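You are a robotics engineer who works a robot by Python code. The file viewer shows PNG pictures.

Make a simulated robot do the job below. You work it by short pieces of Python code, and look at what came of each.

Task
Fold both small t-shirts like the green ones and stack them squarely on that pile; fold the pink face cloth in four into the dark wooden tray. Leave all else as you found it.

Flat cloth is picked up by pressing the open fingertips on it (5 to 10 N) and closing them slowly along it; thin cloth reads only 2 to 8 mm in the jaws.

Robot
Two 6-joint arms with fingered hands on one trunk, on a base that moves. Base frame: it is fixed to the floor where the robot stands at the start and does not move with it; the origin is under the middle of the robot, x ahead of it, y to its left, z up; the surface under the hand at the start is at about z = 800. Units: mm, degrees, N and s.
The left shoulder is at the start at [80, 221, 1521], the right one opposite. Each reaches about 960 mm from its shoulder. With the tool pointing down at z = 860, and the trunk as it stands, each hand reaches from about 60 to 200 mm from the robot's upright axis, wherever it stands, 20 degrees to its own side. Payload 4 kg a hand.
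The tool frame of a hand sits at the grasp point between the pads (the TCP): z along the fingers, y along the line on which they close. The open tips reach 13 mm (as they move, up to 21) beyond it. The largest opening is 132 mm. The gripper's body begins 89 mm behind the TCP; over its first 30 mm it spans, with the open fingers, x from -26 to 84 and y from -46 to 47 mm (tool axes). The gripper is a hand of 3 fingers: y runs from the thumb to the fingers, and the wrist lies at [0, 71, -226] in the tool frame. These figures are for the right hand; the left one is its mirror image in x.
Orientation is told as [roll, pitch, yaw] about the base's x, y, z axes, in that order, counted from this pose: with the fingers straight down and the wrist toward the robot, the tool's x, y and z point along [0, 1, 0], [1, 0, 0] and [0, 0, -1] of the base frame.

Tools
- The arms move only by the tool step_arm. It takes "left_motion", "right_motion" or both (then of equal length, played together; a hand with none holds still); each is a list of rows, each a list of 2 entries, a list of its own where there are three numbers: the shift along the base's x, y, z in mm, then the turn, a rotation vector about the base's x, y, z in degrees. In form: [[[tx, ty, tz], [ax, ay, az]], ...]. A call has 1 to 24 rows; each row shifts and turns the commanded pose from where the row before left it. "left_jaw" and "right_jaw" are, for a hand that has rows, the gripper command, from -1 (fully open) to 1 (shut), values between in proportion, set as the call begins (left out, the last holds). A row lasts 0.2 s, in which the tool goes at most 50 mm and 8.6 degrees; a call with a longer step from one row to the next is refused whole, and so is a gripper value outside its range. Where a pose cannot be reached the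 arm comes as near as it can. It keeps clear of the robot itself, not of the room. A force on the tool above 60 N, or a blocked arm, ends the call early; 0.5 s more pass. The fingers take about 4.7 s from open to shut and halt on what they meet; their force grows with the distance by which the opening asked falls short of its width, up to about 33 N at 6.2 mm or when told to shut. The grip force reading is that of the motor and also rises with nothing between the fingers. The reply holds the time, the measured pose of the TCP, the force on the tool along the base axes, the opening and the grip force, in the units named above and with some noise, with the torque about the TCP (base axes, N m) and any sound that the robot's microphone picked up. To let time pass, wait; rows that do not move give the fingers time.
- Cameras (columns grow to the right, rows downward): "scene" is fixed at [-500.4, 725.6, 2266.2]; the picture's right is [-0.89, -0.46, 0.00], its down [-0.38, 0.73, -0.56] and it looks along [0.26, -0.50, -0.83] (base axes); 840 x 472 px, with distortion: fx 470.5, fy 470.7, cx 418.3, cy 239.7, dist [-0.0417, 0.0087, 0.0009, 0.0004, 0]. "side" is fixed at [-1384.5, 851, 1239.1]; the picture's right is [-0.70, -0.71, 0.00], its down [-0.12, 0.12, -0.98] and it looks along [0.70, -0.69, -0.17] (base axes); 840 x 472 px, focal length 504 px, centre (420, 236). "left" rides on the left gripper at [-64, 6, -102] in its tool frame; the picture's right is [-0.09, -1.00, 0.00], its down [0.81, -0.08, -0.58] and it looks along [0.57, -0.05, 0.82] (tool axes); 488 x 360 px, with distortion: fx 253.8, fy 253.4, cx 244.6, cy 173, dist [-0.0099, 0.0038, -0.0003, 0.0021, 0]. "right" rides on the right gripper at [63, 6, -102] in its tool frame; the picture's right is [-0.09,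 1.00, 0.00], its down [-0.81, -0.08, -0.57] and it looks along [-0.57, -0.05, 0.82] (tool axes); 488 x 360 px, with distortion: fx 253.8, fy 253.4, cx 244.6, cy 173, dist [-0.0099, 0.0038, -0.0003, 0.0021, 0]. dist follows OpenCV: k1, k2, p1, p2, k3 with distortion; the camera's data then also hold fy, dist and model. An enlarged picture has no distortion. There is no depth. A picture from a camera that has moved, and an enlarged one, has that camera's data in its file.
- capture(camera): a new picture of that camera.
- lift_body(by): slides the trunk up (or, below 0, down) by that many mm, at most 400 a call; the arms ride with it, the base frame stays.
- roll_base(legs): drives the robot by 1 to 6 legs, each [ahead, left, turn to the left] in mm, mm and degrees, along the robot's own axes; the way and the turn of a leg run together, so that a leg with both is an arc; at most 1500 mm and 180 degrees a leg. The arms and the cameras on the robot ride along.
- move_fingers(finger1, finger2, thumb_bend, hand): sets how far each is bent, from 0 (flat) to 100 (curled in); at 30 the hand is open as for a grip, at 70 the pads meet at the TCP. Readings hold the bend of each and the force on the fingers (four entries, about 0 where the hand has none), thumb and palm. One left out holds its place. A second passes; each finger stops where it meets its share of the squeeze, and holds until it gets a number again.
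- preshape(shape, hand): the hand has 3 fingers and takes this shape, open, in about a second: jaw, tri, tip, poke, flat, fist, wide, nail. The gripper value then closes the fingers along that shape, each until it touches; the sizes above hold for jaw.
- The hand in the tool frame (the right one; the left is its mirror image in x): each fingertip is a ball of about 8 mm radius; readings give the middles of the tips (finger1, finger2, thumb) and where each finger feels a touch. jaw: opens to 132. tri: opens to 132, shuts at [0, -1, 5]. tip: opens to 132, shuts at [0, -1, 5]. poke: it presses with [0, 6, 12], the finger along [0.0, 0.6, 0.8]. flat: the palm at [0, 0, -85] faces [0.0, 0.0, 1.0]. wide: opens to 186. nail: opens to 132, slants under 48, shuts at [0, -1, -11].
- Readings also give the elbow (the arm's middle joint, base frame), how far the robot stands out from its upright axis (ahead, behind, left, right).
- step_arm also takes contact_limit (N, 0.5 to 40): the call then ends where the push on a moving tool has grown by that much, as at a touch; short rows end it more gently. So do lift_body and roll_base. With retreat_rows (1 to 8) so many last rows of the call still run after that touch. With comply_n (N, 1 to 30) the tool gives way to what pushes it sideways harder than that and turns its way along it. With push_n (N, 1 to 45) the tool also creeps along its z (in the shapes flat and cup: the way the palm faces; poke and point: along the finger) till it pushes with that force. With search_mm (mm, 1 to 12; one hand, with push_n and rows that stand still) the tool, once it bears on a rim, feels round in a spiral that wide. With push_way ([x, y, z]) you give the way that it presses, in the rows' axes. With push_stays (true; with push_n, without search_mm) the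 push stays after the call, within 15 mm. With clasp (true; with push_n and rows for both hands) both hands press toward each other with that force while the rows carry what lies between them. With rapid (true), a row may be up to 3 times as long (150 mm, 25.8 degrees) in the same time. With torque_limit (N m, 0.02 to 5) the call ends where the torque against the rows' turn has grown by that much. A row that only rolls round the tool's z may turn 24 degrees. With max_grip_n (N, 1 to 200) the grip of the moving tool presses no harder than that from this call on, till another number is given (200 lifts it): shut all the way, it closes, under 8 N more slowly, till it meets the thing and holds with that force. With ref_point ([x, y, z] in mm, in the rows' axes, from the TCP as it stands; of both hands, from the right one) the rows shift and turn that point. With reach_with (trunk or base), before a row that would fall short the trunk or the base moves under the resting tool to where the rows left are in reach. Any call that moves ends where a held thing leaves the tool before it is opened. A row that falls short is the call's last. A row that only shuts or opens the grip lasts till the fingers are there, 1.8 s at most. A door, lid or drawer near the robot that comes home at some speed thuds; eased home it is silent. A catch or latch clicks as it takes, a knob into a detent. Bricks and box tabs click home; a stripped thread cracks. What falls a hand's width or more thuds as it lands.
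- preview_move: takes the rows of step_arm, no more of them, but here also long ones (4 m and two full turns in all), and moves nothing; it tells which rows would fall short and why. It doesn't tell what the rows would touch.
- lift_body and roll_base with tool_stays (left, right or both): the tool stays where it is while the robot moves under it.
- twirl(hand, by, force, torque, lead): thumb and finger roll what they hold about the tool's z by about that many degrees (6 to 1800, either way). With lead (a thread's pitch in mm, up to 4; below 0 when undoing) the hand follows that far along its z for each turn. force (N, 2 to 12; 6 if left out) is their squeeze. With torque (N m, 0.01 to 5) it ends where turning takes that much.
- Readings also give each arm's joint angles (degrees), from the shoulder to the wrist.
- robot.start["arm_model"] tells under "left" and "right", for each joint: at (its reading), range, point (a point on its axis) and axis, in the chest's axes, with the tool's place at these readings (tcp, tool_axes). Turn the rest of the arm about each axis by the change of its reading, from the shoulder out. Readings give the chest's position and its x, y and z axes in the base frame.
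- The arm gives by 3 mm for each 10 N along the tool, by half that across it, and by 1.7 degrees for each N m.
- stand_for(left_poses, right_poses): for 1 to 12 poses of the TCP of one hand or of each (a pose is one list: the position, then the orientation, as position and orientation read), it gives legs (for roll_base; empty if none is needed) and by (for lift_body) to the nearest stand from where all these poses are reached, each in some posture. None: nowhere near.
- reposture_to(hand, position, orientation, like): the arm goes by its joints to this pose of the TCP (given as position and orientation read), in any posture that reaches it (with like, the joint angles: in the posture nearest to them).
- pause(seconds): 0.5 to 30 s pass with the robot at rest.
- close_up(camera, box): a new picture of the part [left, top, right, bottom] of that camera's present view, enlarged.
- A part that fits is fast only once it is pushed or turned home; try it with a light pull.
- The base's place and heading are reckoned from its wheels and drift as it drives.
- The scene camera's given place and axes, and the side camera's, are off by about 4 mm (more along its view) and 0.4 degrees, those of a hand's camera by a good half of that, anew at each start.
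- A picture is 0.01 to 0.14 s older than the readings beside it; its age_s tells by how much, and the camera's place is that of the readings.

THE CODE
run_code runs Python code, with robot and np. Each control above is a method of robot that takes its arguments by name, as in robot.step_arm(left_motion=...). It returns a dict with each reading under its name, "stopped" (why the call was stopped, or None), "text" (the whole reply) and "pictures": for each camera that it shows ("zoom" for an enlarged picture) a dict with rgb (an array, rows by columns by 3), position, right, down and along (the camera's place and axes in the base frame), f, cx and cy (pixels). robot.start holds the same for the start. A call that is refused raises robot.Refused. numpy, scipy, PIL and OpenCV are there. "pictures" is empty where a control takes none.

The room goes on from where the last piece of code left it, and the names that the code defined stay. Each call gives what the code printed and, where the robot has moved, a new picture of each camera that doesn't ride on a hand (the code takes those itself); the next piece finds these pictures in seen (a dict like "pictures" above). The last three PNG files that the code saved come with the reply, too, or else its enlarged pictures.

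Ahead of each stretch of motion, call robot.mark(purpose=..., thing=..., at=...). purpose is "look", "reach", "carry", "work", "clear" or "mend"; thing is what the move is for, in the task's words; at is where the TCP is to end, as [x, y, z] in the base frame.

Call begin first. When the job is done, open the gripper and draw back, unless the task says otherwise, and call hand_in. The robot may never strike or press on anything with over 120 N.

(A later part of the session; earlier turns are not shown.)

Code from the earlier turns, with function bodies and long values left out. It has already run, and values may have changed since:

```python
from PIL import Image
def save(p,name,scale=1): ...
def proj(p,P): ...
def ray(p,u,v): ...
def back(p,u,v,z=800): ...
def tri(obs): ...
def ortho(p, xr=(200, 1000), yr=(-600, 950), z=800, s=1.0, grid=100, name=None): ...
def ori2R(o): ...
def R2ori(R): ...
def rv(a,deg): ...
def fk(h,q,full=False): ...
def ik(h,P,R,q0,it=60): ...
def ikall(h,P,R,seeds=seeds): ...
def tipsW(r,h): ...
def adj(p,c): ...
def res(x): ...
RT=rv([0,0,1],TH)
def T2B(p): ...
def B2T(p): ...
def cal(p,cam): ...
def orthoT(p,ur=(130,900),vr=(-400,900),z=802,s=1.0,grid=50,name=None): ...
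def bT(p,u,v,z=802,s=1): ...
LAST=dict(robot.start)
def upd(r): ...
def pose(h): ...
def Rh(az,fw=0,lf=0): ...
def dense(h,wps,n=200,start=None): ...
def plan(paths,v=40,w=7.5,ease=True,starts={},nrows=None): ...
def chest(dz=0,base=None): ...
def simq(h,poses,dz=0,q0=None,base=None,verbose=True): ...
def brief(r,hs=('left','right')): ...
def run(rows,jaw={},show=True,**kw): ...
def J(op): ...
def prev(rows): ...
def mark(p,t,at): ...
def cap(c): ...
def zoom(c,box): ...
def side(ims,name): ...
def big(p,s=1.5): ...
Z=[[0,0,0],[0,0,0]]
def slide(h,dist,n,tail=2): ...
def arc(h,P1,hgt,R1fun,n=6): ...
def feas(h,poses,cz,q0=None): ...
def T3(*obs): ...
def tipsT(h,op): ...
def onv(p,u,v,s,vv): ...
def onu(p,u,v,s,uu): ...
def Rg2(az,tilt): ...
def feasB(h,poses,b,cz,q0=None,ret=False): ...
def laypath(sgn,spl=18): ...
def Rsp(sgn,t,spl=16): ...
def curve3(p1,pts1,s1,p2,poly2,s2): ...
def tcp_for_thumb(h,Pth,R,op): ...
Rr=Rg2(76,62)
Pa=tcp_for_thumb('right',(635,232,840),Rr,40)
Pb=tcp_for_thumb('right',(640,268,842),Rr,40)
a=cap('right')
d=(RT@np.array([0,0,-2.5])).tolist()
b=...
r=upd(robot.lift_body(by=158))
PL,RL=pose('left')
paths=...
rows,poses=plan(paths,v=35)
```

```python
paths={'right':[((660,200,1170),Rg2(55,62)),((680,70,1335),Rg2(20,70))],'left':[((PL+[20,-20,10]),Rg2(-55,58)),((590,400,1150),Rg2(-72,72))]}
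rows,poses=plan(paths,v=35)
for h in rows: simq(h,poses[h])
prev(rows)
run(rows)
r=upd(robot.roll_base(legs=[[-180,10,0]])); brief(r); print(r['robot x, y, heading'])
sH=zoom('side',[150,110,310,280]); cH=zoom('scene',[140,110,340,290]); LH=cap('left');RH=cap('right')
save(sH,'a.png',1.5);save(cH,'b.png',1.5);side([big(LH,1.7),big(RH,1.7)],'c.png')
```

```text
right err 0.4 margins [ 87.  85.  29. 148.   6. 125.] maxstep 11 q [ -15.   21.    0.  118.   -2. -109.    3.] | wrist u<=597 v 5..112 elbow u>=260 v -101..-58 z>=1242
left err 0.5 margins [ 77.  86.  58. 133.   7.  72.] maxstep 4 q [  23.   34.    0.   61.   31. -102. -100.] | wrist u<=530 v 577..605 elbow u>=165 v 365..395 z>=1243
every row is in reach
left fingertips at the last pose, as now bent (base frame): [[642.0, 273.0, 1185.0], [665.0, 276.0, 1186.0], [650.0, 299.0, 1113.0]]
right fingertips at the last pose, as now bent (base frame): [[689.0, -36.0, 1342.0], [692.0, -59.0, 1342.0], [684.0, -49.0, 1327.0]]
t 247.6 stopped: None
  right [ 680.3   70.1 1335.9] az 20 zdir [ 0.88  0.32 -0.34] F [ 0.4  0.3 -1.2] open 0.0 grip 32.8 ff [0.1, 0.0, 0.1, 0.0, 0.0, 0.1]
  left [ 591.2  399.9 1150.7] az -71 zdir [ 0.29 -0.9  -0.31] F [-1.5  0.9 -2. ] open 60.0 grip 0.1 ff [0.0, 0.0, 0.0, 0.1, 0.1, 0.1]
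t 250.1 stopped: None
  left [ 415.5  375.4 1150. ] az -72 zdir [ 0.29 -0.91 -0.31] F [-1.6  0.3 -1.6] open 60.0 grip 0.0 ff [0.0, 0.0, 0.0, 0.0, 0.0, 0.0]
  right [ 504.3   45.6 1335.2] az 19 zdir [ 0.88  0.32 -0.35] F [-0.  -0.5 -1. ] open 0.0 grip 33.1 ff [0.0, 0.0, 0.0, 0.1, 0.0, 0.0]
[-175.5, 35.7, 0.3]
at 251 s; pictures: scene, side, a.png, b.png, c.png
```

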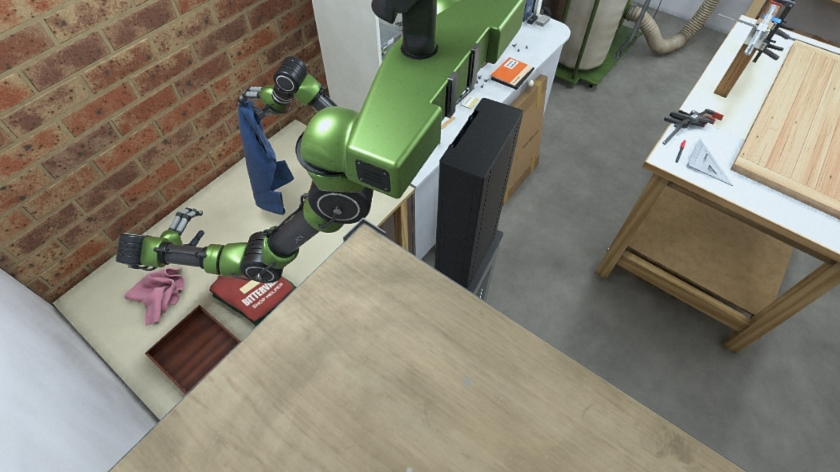

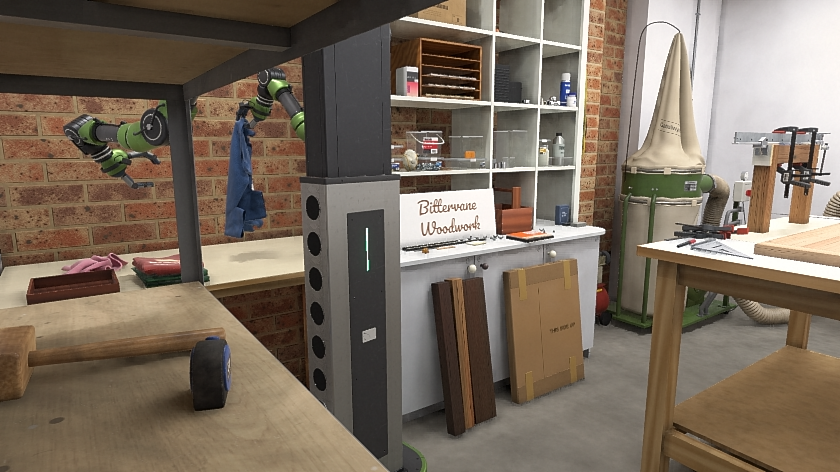

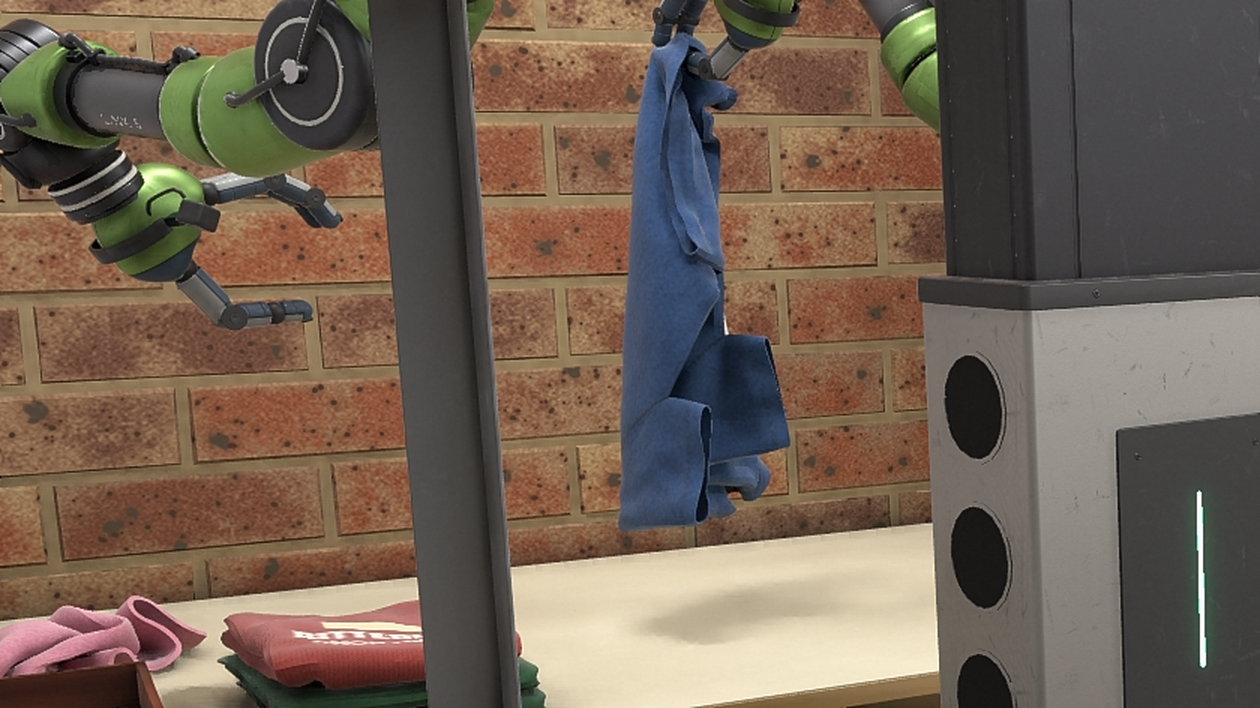

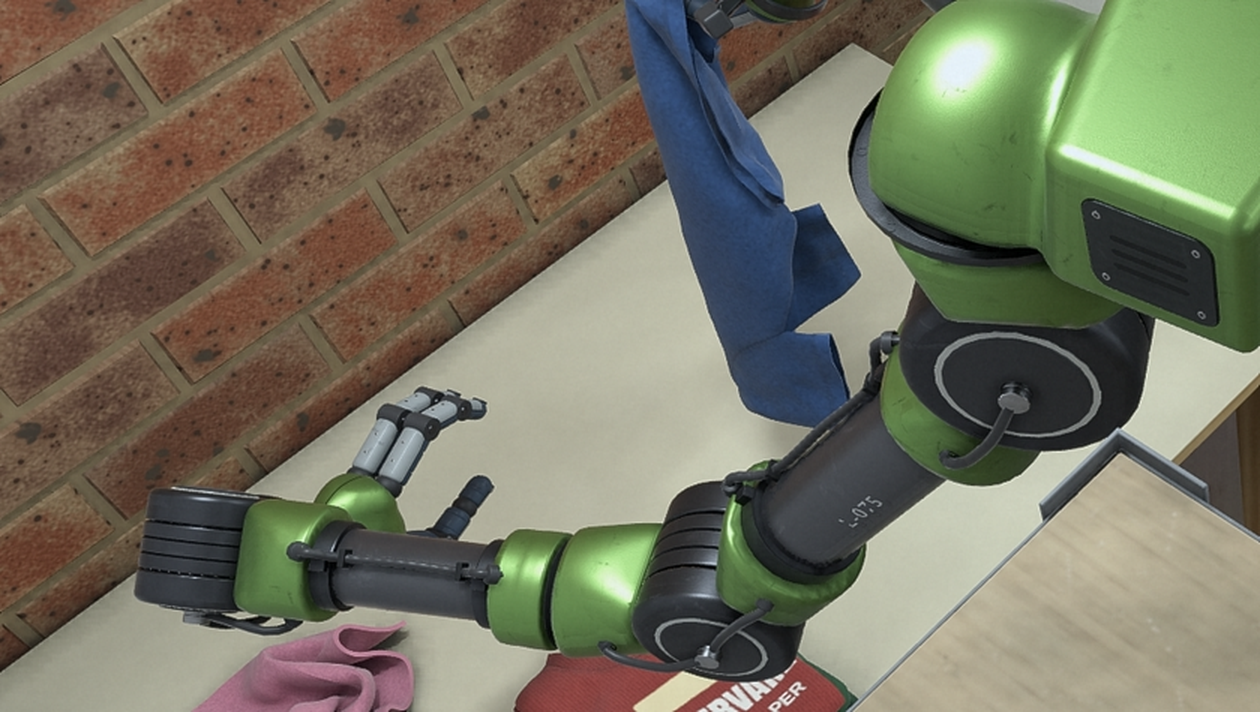

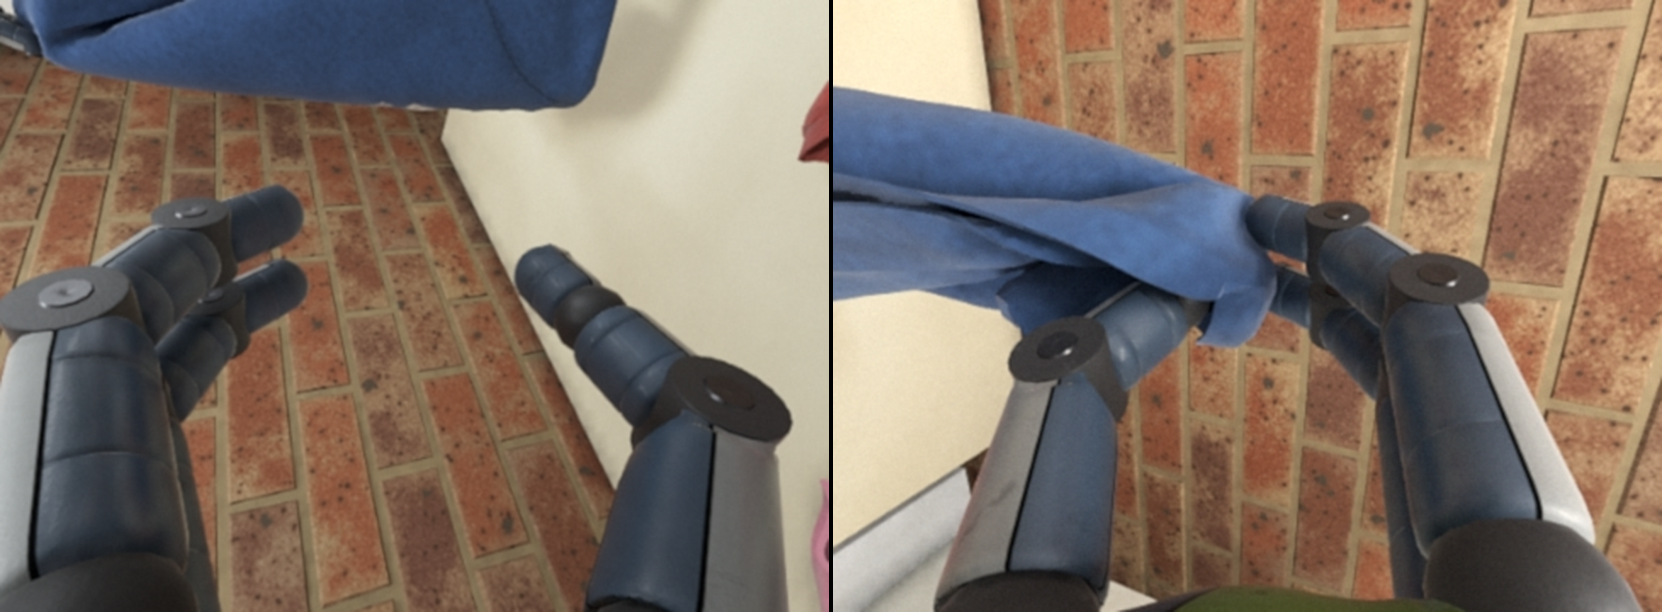

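```python
s1=zoom('side',[215,110,280,180]); s2=zoom('side',[215,175,280,245]); side([Image.fromarray(s1['rgb'][:,170:670]).resize((750,708)),Image.fromarray(s2['rgb'][:,170:670]).resize((750,708))],'a.png')
c1=zoom('scene',[225,90,300,170]); c2=zoom('scene',[235,140,310,220]); side([Image.fromarray(c1['rgb'][:,170:670]).resize((750,708)),Image.fromarray(c2['rgb'][:,170:670]).resize((750,708))],'b.png')
```

```text
at 254 s; pictures: a.png, b.png
```

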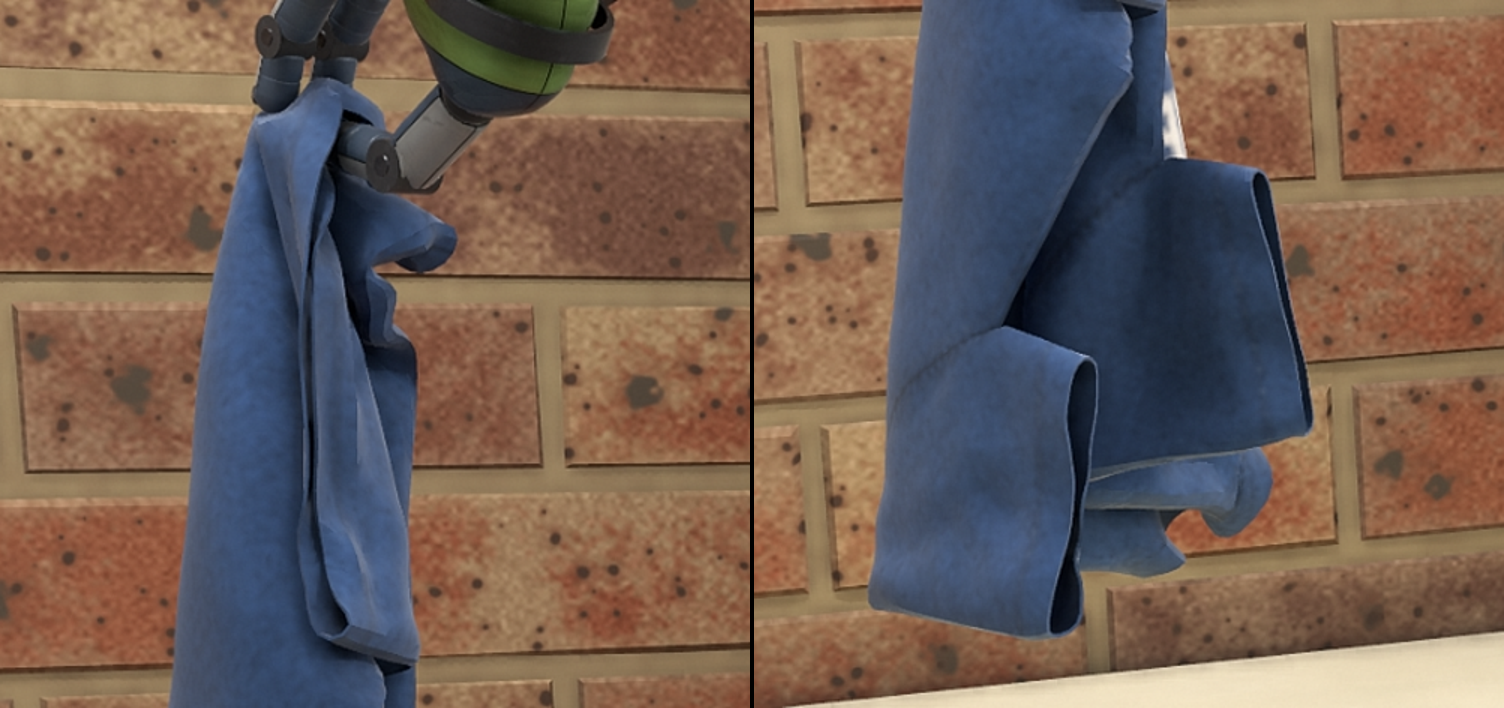

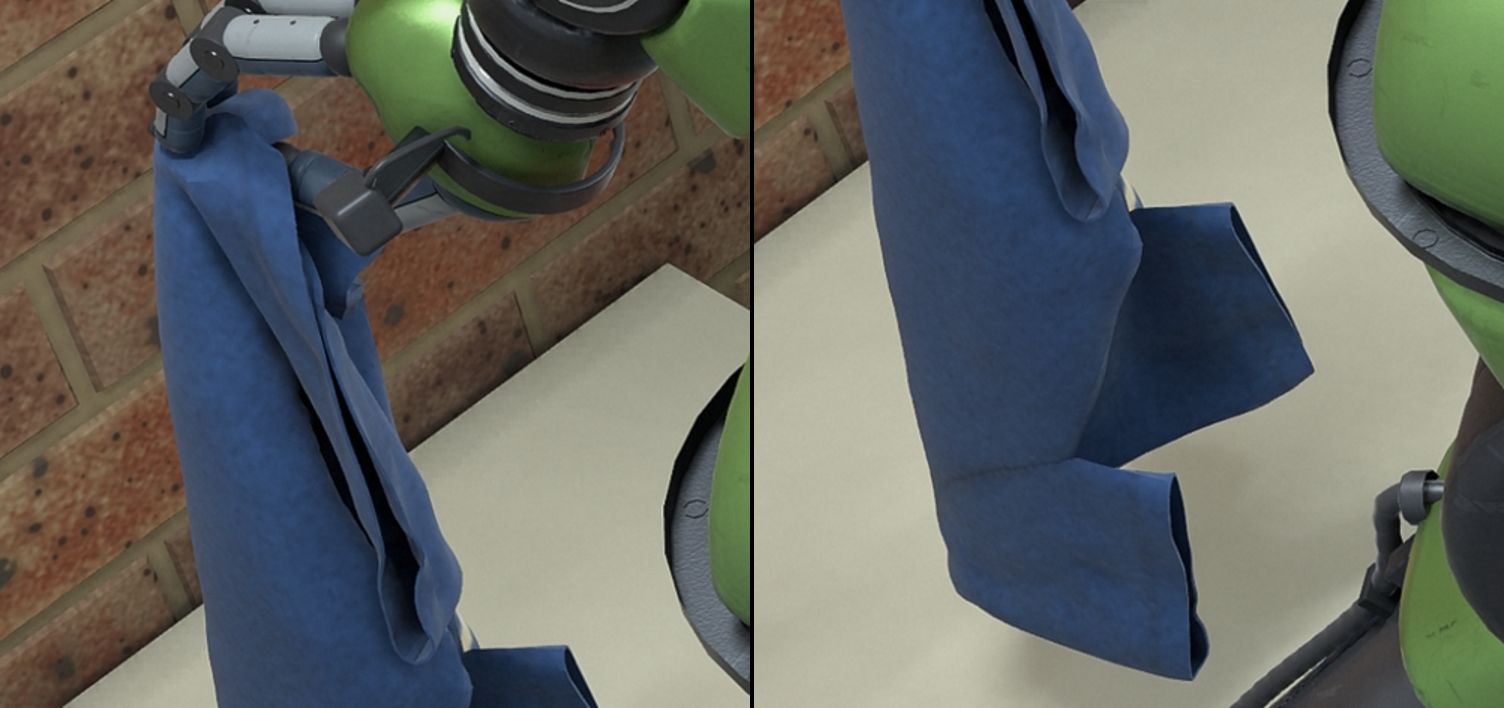

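```python
def cr(x,y): return ((x-754)/1.5+170,y/1.5)
for nm,a,b in (('L cuff top corner',(1068,636),(1197,680)),('L cuff low corner',(1088,357),(1173,474)),('L armpit',(1003,326),(1075,458)),('L shoulder',(872,605),(958,595)),('R cuff top',(1310,433),(1313,371)),('R cuff low',(1258,170),(1232,204)),('R armpit',(1170,158),(1138,210)),('kink',(1132,75),(1140,250))):
    print(nm,T3((s2,*cr(*a),1),(c2,*cr(*b),1)))
curve3(s2,[cr(1030,633),cr(980,622),cr(930,614),cr(890,609)],1,c2,[cr(1197,680),cr(1130,665),cr(1060,645),cr(1000,618),cr(958,595),cr(948,560)],1)
z=zoom('left',[200,0,380,90]); save(z,'a.png',2)
z=zoom('scene',[245,185,300,222]); save(z,'b.png',1.5)
z=zoom('side',[220,200,275,245]); save(z,'c.png',1.5)
```

```text
L cuff top corner (array([433.3, 101.9, 894.3]), [[-16.3, 4.3], [11.3, -8.7]])
L cuff low corner (array([438.3,  81.4, 999.3]), [[-6.8, 1.9], [4.8, -3.6]])
L armpit (array([ 466.6,  104.2, 1009.8]), [[-6.5, 1.8], [4.6, -3.5]])
L shoulder (array([547.1, 139.6, 895.2]), [[-4.8, 1.3], [3.2, -2.5]])
R cuff top (array([467. ,  -9.8, 959.8]), [[-5.5, 1.7], [3.9, -2.9]])
R cuff low (array([4.7160e+02, 1.0000e+00, 1.0635e+03]), [[-1.7, 0.6], [1.1, -0.8]])
R armpit (array([ 494.8,   28. , 1067.8]), [[-2.3, 0.8], [1.5, -1.2]])
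kink (array([ 445.4,   56.9, 1103.3]), [[-7.0, 1.9], [5.2, -3.9]])
(354.0, 422.0) -> [430.6 109.9 898.4] [465. 453.] err 11.8
(320.66666666666663, 414.6666666666667) -> [446.6 121.5 902. ] [436. 447.] err 1.2
(287.3333333333333, 409.3333333333333) -> [473.8 132.3 902.4] [393. 436.] err 1.5
(260.6666666666667, 406.0) -> [506.5 139.3 900.2] [351. 420.] err 1.2
at 257 s; pictures: a.png, b.png, c.png
```

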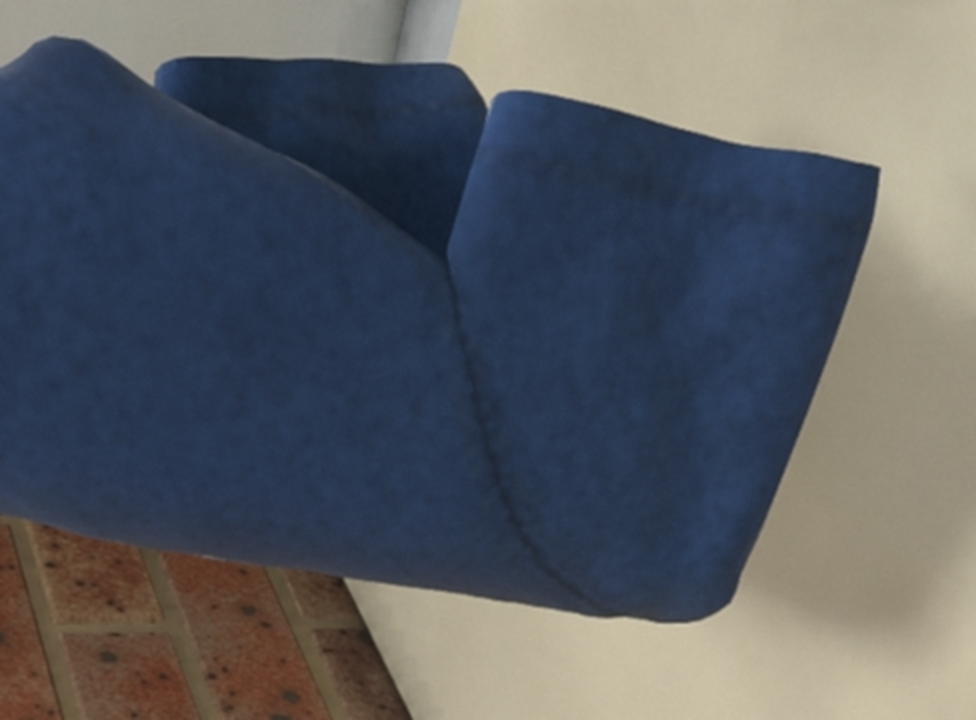

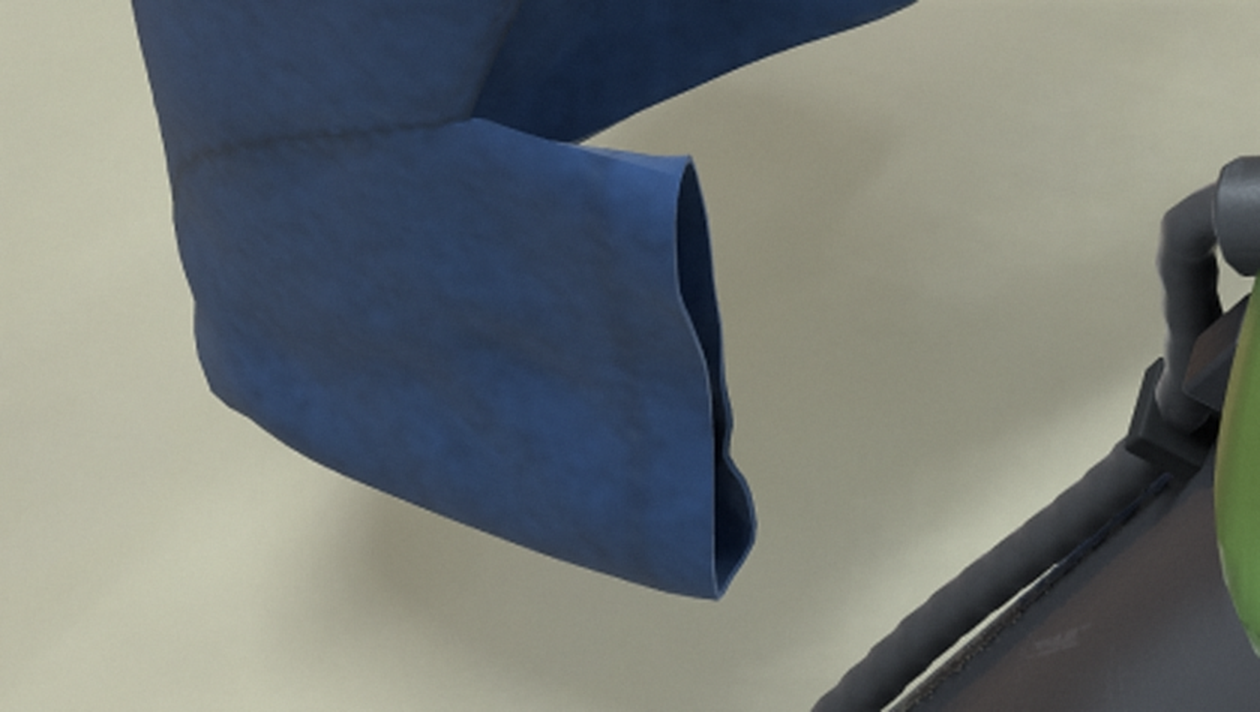

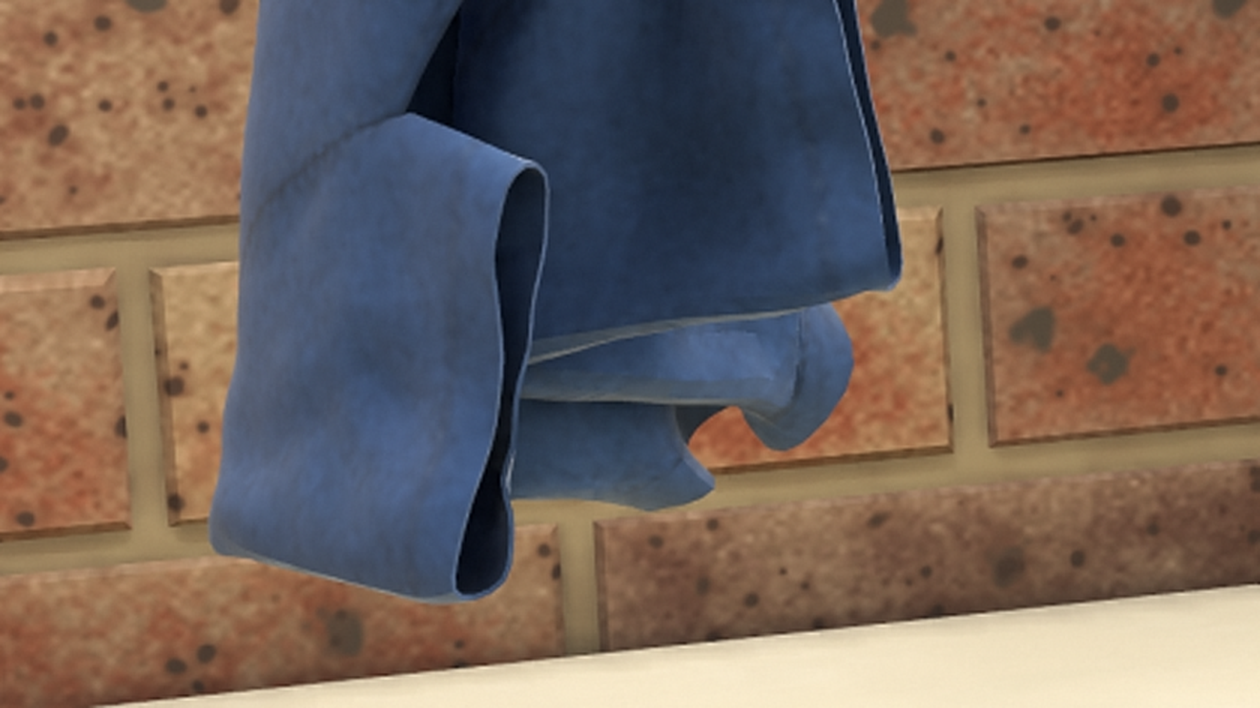

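```python
s1=zoom('side',[225,150,265,190]); c1=zoom('scene',[250,140,290,180]); s1b=zoom('side',[225,150,265,190])
def sq(p): return Image.fromarray(p['rgb'][:,184:656]).resize((708,708),Image.LANCZOS)
side([sq(s1),sq(c1)],'a.png')
print(np.abs(s1['rgb'].astype(float)-s1b['rgb']).mean())
def cr1(x,y): return (x/1.5+184,y/1.5)
def cr2(x,y): return ((x-712)/1.5+184,y/1.5)
for az in (-20,0,20):
  for lf in (-60,-75,-90):
    o=[]
    for yw in (0,20,40):
        R=rv([0,0,1],yw)@Rh(az,0,lf)
        m,info=feasB('left',[((455,80,1130),R)],(-179,5,10.3),1583,ret=True); o.append(None if m is None else (round(m),info[0].tolist()))
    print(az,lf,o)
```

```text
0.8609572571966639
-20 -60 [None, (0, [-7.0, 36.0, 0.0, 53.0, 51.0, -115.0, -13.0]), (12, [-7.0, 23.0, 0.0, 75.0, 56.0, -103.0, 7.0])]
-20 -75 [None, (4, [-4.0, 37.0, 0.0, 43.0, 59.0, -111.0, -27.0]), (18, [-5.0, 21.0, 0.0, 70.0, 66.0, -97.0, -8.0])]
-20 -90 [None, None, (22, [-4.0, 21.0, 0.0, 59.0, 77.0, -93.0, -26.0])]
0 -60 [None, (0, [-5.0, 37.0, 0.0, 48.0, 63.0, -115.0, 4.0]), (15, [-6.0, 22.0, 0.0, 72.0, 68.0, -100.0, 22.0])]
0 -75 [None, (2, [-3.0, 41.0, 0.0, 32.0, 69.0, -113.0, -14.0]), (19, [-4.0, 21.0, 0.0, 65.0, 78.0, -96.0, 5.0])]
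0 -90 [None, None, (18, [-3.0, 24.0, 0.0, 51.0, 88.0, -97.0, -15.0])]
20 -60 [None, (3, [-4.0, 36.0, 0.0, 46.0, 75.0, -112.0, 21.0]), (22, [-5.0, 21.0, 0.0, 71.0, 79.0, -93.0, 35.0])]
20 -75 [None, (-4, [-3.0, 44.0, 0.0, 22.0, 80.0, -113.0, -1.0]), (21, [-4.0, 21.0, 0.0, 62.0, 90.0, -94.0, 17.0])]
20 -90 [None, None, (16, [-4.0, 25.0, 0.0, 44.0, 100.0, -99.0, -4.0])]
at 257 s; pictures: a.png
```

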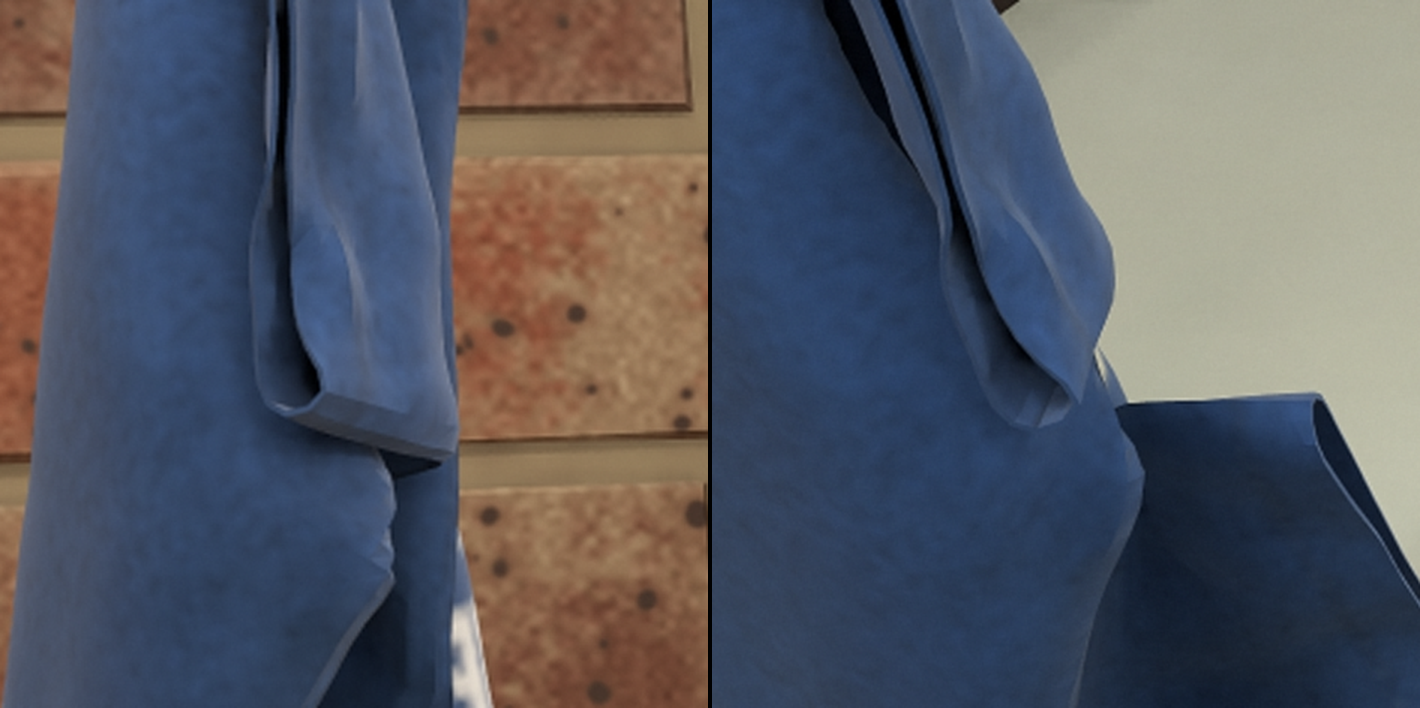

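```python
print('B',T3((s1,*cr1(290,415),1),(c1,*cr2(1035,428),1)))
print('B2',T3((s1,*cr1(323,395),1),(c1,*cr2(1078,400),1)))
print('seam end',T3((s1,*cr1(455,450),1),(c1,*cr2(1090,355),1)))
print('kink',T3((s1,*cr1(392,578),1),(c1,*cr2(1143,475),1)))
print('hem front')
curve3(s1,[cr1(258,380),cr1(250,290),cr1(265,190),cr1(268,60)],1,c1,[cr2(1035,428),cr2(985,395),cr2(945,290),cr2(942,215),cr2(890,110),cr2(850,0)],1)
print('hem back')
curve3(s1,[cr1(300,345),cr1(292,240),cr1(290,100)],1,c1,[cr2(1078,400),cr2(1000,320),cr2(965,215),cr2(925,100),cr2(880,0)],1)
print(B2T(s1['position']),B2T(c1['position']))
```

```text
B (array([ 440.5,   76.7, 1138.9]), [[-2.3, 0.8], [1.5, -1.2]])
B2 (array([ 435.4,   70.1, 1143.3]), [[0.6, 0.1], [-1.1, 0.8]])
seam end (array([ 456.7,   44.9, 1127.9]), [[-23.5, 6.2], [21.0, -15.2]])
kink (array([ 448.3,   55.2, 1103.1]), [[-1.5, 0.7], [0.8, -0.6]])
hem front
(356.0, 253.33333333333334) -> [ 445.    81.  1146.3] [372. 267.] err 1.1
(350.66666666666663, 193.33333333333334) -> [ 446.7   81.2 1165.2] [348. 217.] err 1.0
(360.66666666666663, 126.66666666666667) -> [ 448.8   75.9 1186.1] [338. 148.] err 1.7
(362.66666666666663, 40.0) -> [ 462.3   70.3 1213. ] [292.  43.] err 1.4
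hem back
(384.0, 230.0) -> [ 453.2   69.7 1153.1] [376. 213.] err 1.1
(378.66666666666663, 160.0) -> [ 448.7   71.3 1175.4] [360. 167.] err 1.2
(377.33333333333337, 66.66666666666667) -> [ 451.6   69.  1204.8] [330.  79.] err 1.1
[-1509.21232856   597.32166058  1240.09230043] [-617.93872974  627.92108041 2267.14941965]
at 257 s; pictures: none, as the robot has not moved
```

```python
RLg=rv([0,0,1],42)@Rh(0,0,-80)
print(RLg.round(2))
Pg=np.array([456,57,1160.]);Pp=Pg-80*RLg[:,2]
rows,poses=plan({'left':[(Pp,RLg)]},v=35)
simq('left',poses['left']);prev(rows)
mark('reach','blue t-shirt',Pg)
run(rows,jaw={'left':J(44)})
LG=cap('left');LGz=zoom('left',[140,40,350,200]);side([big(LG,1.5),big(LGz,1.5)],'a.png')
s1=zoom('side',[205,140,265,190]); c1=zoom('scene',[230,135,290,185]);side([s1,c1],'b.png')
```

```text
[[-0.12  0.74  0.66]
 [ 0.13  0.67 -0.73]
 [-0.98  0.   -0.17]]
left err 10.7 margins [85. 77. 59. 81.  0. 75.] maxstep 9 q [   1.   11.    0.   84.   83. -100.   10.] | wrist u<=360 v 328..552 elbow u>=-30 v 260..368 z>=1222
left hand would fall short: row 7, 8 (row 7: joint 5 at its end (1 is at the shoulder); short by 19.0 mm and 7.0 degrees; another posture of the arm reaches the last pose; with reach_with the robot looks for a place from which the rows are in reach)
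left fingertips at the last pose, as now bent (base frame): [[451.0, 58.0, 1186.0], [449.0, 61.0, 1162.0], [385.0, 20.0, 1174.0]]
t 259.2 stopped: None
  left [ 411.1  272.4 1158.2] az 12 zdir [ 0.43 -0.88 -0.18] F [-1.7  0.3 -2.1] open 44.1 grip 0.0 ff [0.0, 0.0, 0.0, 0.1, 0.0, 0.1]
  ! left hand out of reach, approached as far as the arm can: row 7 (row 7: joint 5 at its end (1 is at the shoulder); short by 19.0 mm and 7.0 degrees)
at 259 s; pictures: scene, side, a.png, b.png
```

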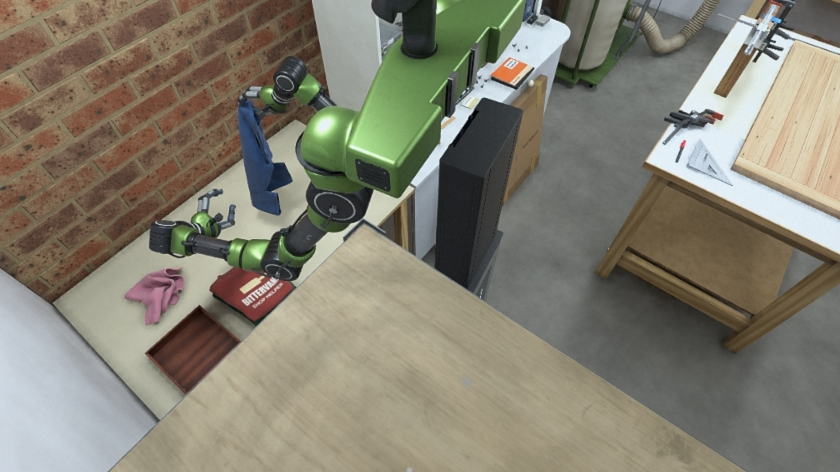

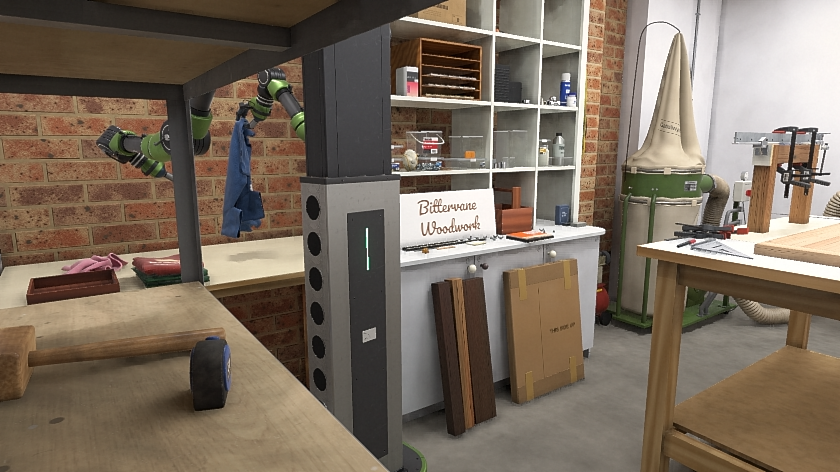

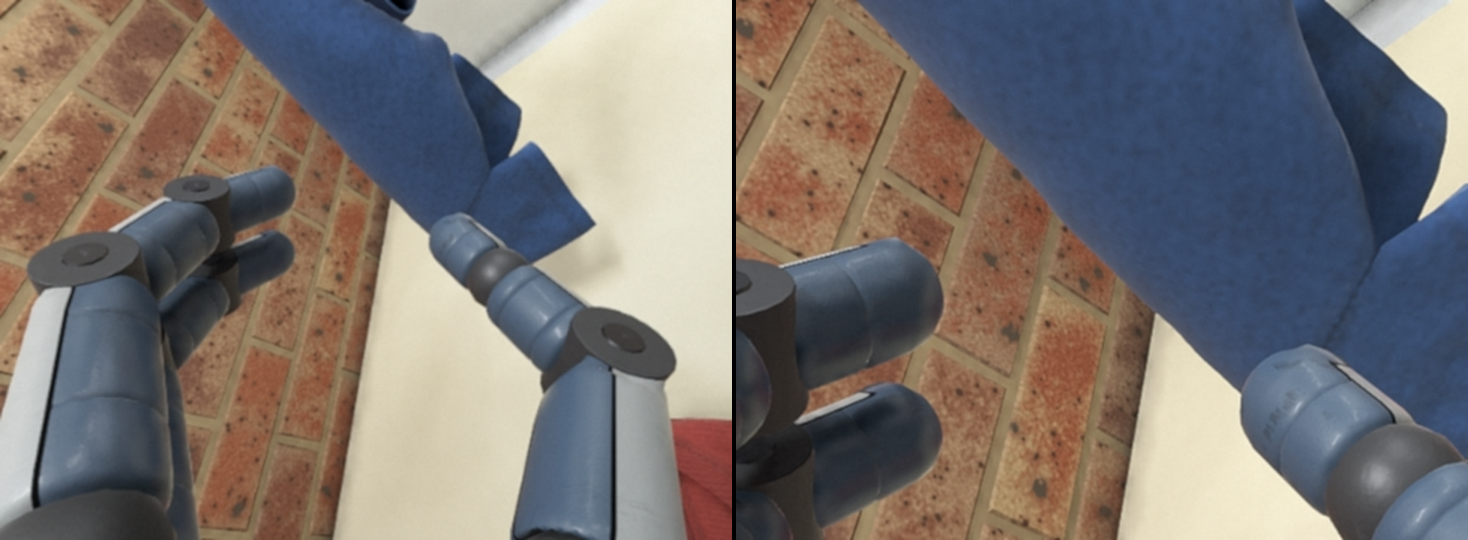

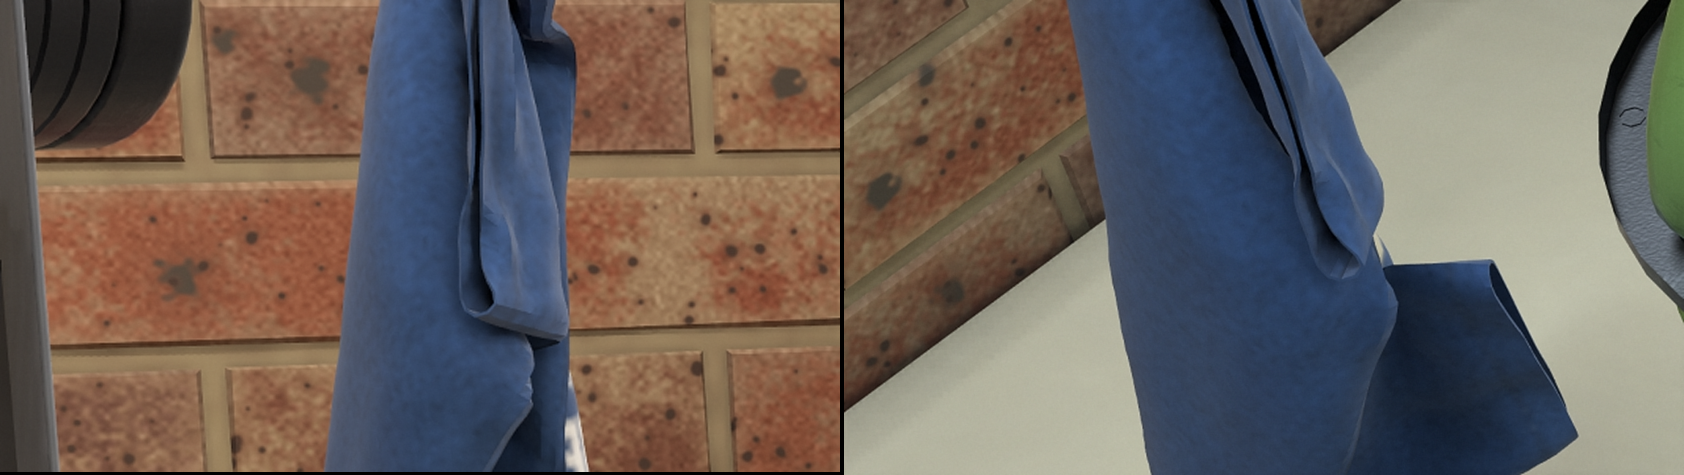

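```python
def prevtxt(rows):
    import io,contextlib
    f=io.StringIO()
    with contextlib.redirect_stdout(f): prev(rows)
    return f.getvalue()
def go(paths,v=35,w=7.5,jaw={},ease=True,dry=False,nrows=None,**kw):
    rows,poses=plan(paths,v=v,w=w,ease=ease,nrows=nrows);bad=False
    for h in rows:
        q,e,m=simq(h,poses[h]); bad|=e>2
    t=prevtxt(rows)
    if 'every row is in reach' not in t: print(t);bad=True
    if bad: raise RuntimeError('path not OK, nothing moved')
    if dry: print('ok',len(rows[h]),'rows');return
    return run(rows,jaw=jaw,**kw)
PL,RL=pose('left')
go({'left':[((400,225,1165),rv([0,0,1],38)@Rh(0,0,-78)),(Pp,RLg)]},v=35)
LG=cap('left');LGz=zoom('left',[140,0,350,160]);side([big(LG,1.5),big(LGz,1.5)],'a.png')
s1=zoom('side',[205,140,265,190]); c1=zoom('scene',[230,135,290,185]);side([s1,c1],'b.png')
```

```text
left err 39.2 margins [ 90.  77.  63.  81.   0. 117.] maxstep 9 q [   1.   11.    0.   84.   83. -100.   10.] | wrist u<=353 v 328..483 elbow u>=-30 v 260..329 z>=1222
left hand would fall short: row 2, 3, 4, 5, 6, 7, 8 (row 2: joint 5 at its end (1 is at the shoulder); short by 4.0 mm and 6.0 degrees; another posture of the arm reaches the last pose; with reach_with the robot looks for a place from which the rows are in reach)
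left fingertips at the last pose, as now bent (base frame): [[446.0, 53.0, 1185.0], [444.0, 57.0, 1162.0], [393.0, 24.0, 1173.0]]

Traceback (most recent call last):
  File "code108", line 16, in <module>
    go({'left':[((400,225,1165),rv([0,0,1],38)@Rh(0,0,-78)),(Pp,RLg)]},v=35)
    ~~^^^^^^^^^^^^^^^^^^^^^^^^^^^^^^^^^^^^^^^^^^^^^^^^^^^^^^^^^^^^^^^^^^^^^^
  File "code108", line 12, in go
    if bad: raise RuntimeError('path not OK, nothing moved')
            ^^^^^^^^^^^^^^^^^^^^^^^^^^^^^^^^^^^^^^^^^^^^^^^^
RuntimeError: path not OK, nothing moved
at 259 s; pictures: scene, side
```

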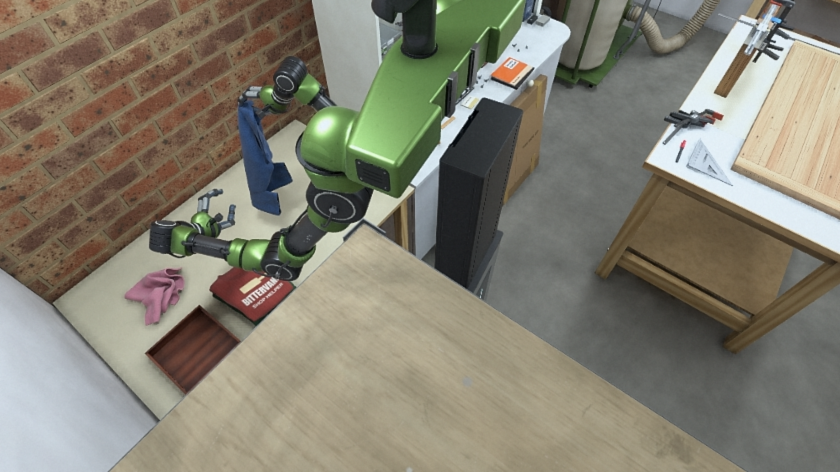

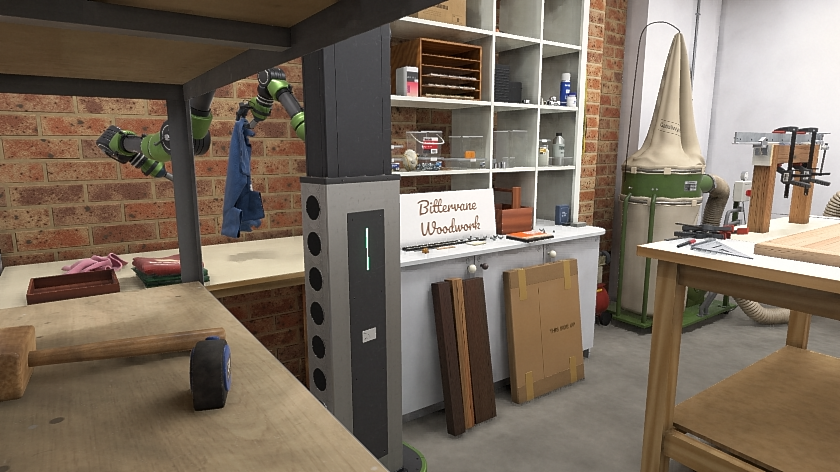

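```python
def q2pose(h,q,dz=0):
    c,C=chest(dz);P,R=fk(h,q);return B2T(C@P+c),RT.T@C@R
def pose2q(h,P,R,q0=None,dz=0):
    c,C=chest(dz);q0=np.array(LAST[h+'_joint angles'] if q0 is None else q0,float)
    return ik(h,C.T@(T2B(P)-c),C.T@RT@R,q0,it=200)
def jpath(h,P,R,n=4,qseed=None,q0=None):
    q0=np.array(LAST[h+'_joint angles'] if q0 is None else q0,float);q1,e,m=pose2q(h,P,R,qseed if qseed is not None else q0)
    print('jpath',h,q0.round(),'->',q1.round(),'err %.1f'%e)
    return [q2pose(h,q0+(q1-q0)*t) for t in np.arange(1,n)/n]+[(np.array(P,float),R)]
wp=jpath('left',Pp,RLg,3); print([w[0].round() for w in wp])
go({'left':wp},v=35)
LG=cap('left');LGz=zoom('left',[140,0,350,160]);side([big(LG,1.5),big(LGz,1.5)],'a.png')
s1=zoom('side',[205,140,265,190]); c1=zoom('scene',[230,135,290,185]);side([s1,c1],'b.png')
```

```text
jpath left [  16.   26.    0.   69.   47. -115.  -58.] -> [   1.   11.    0.   84.   83. -100.   10.] err 0.0
[array([ 424.,  216., 1166.]), array([ 423.,  165., 1171.]), array([ 403.,  116., 1174.])]
left err 0.5 margins [ 92.  77.  63.  81.   1. 118.] maxstep 9 q [   1.   11.    0.   84.   83. -100.   10.] | wrist u<=354 v 328..470 elbow u>=-30 v 260..323 z>=1222
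t 261.8 stopped: None
  left [ 403.4  114.9 1174.3] az 42 zdir [ 0.66 -0.73 -0.17] F [-3.2 -0.3 -2.4] open 44.1 grip 0.0 ff [0.1, 0.0, 0.1, 0.0, 0.0, 0.0]
at 262 s; pictures: scene, side, a.png, b.png
```

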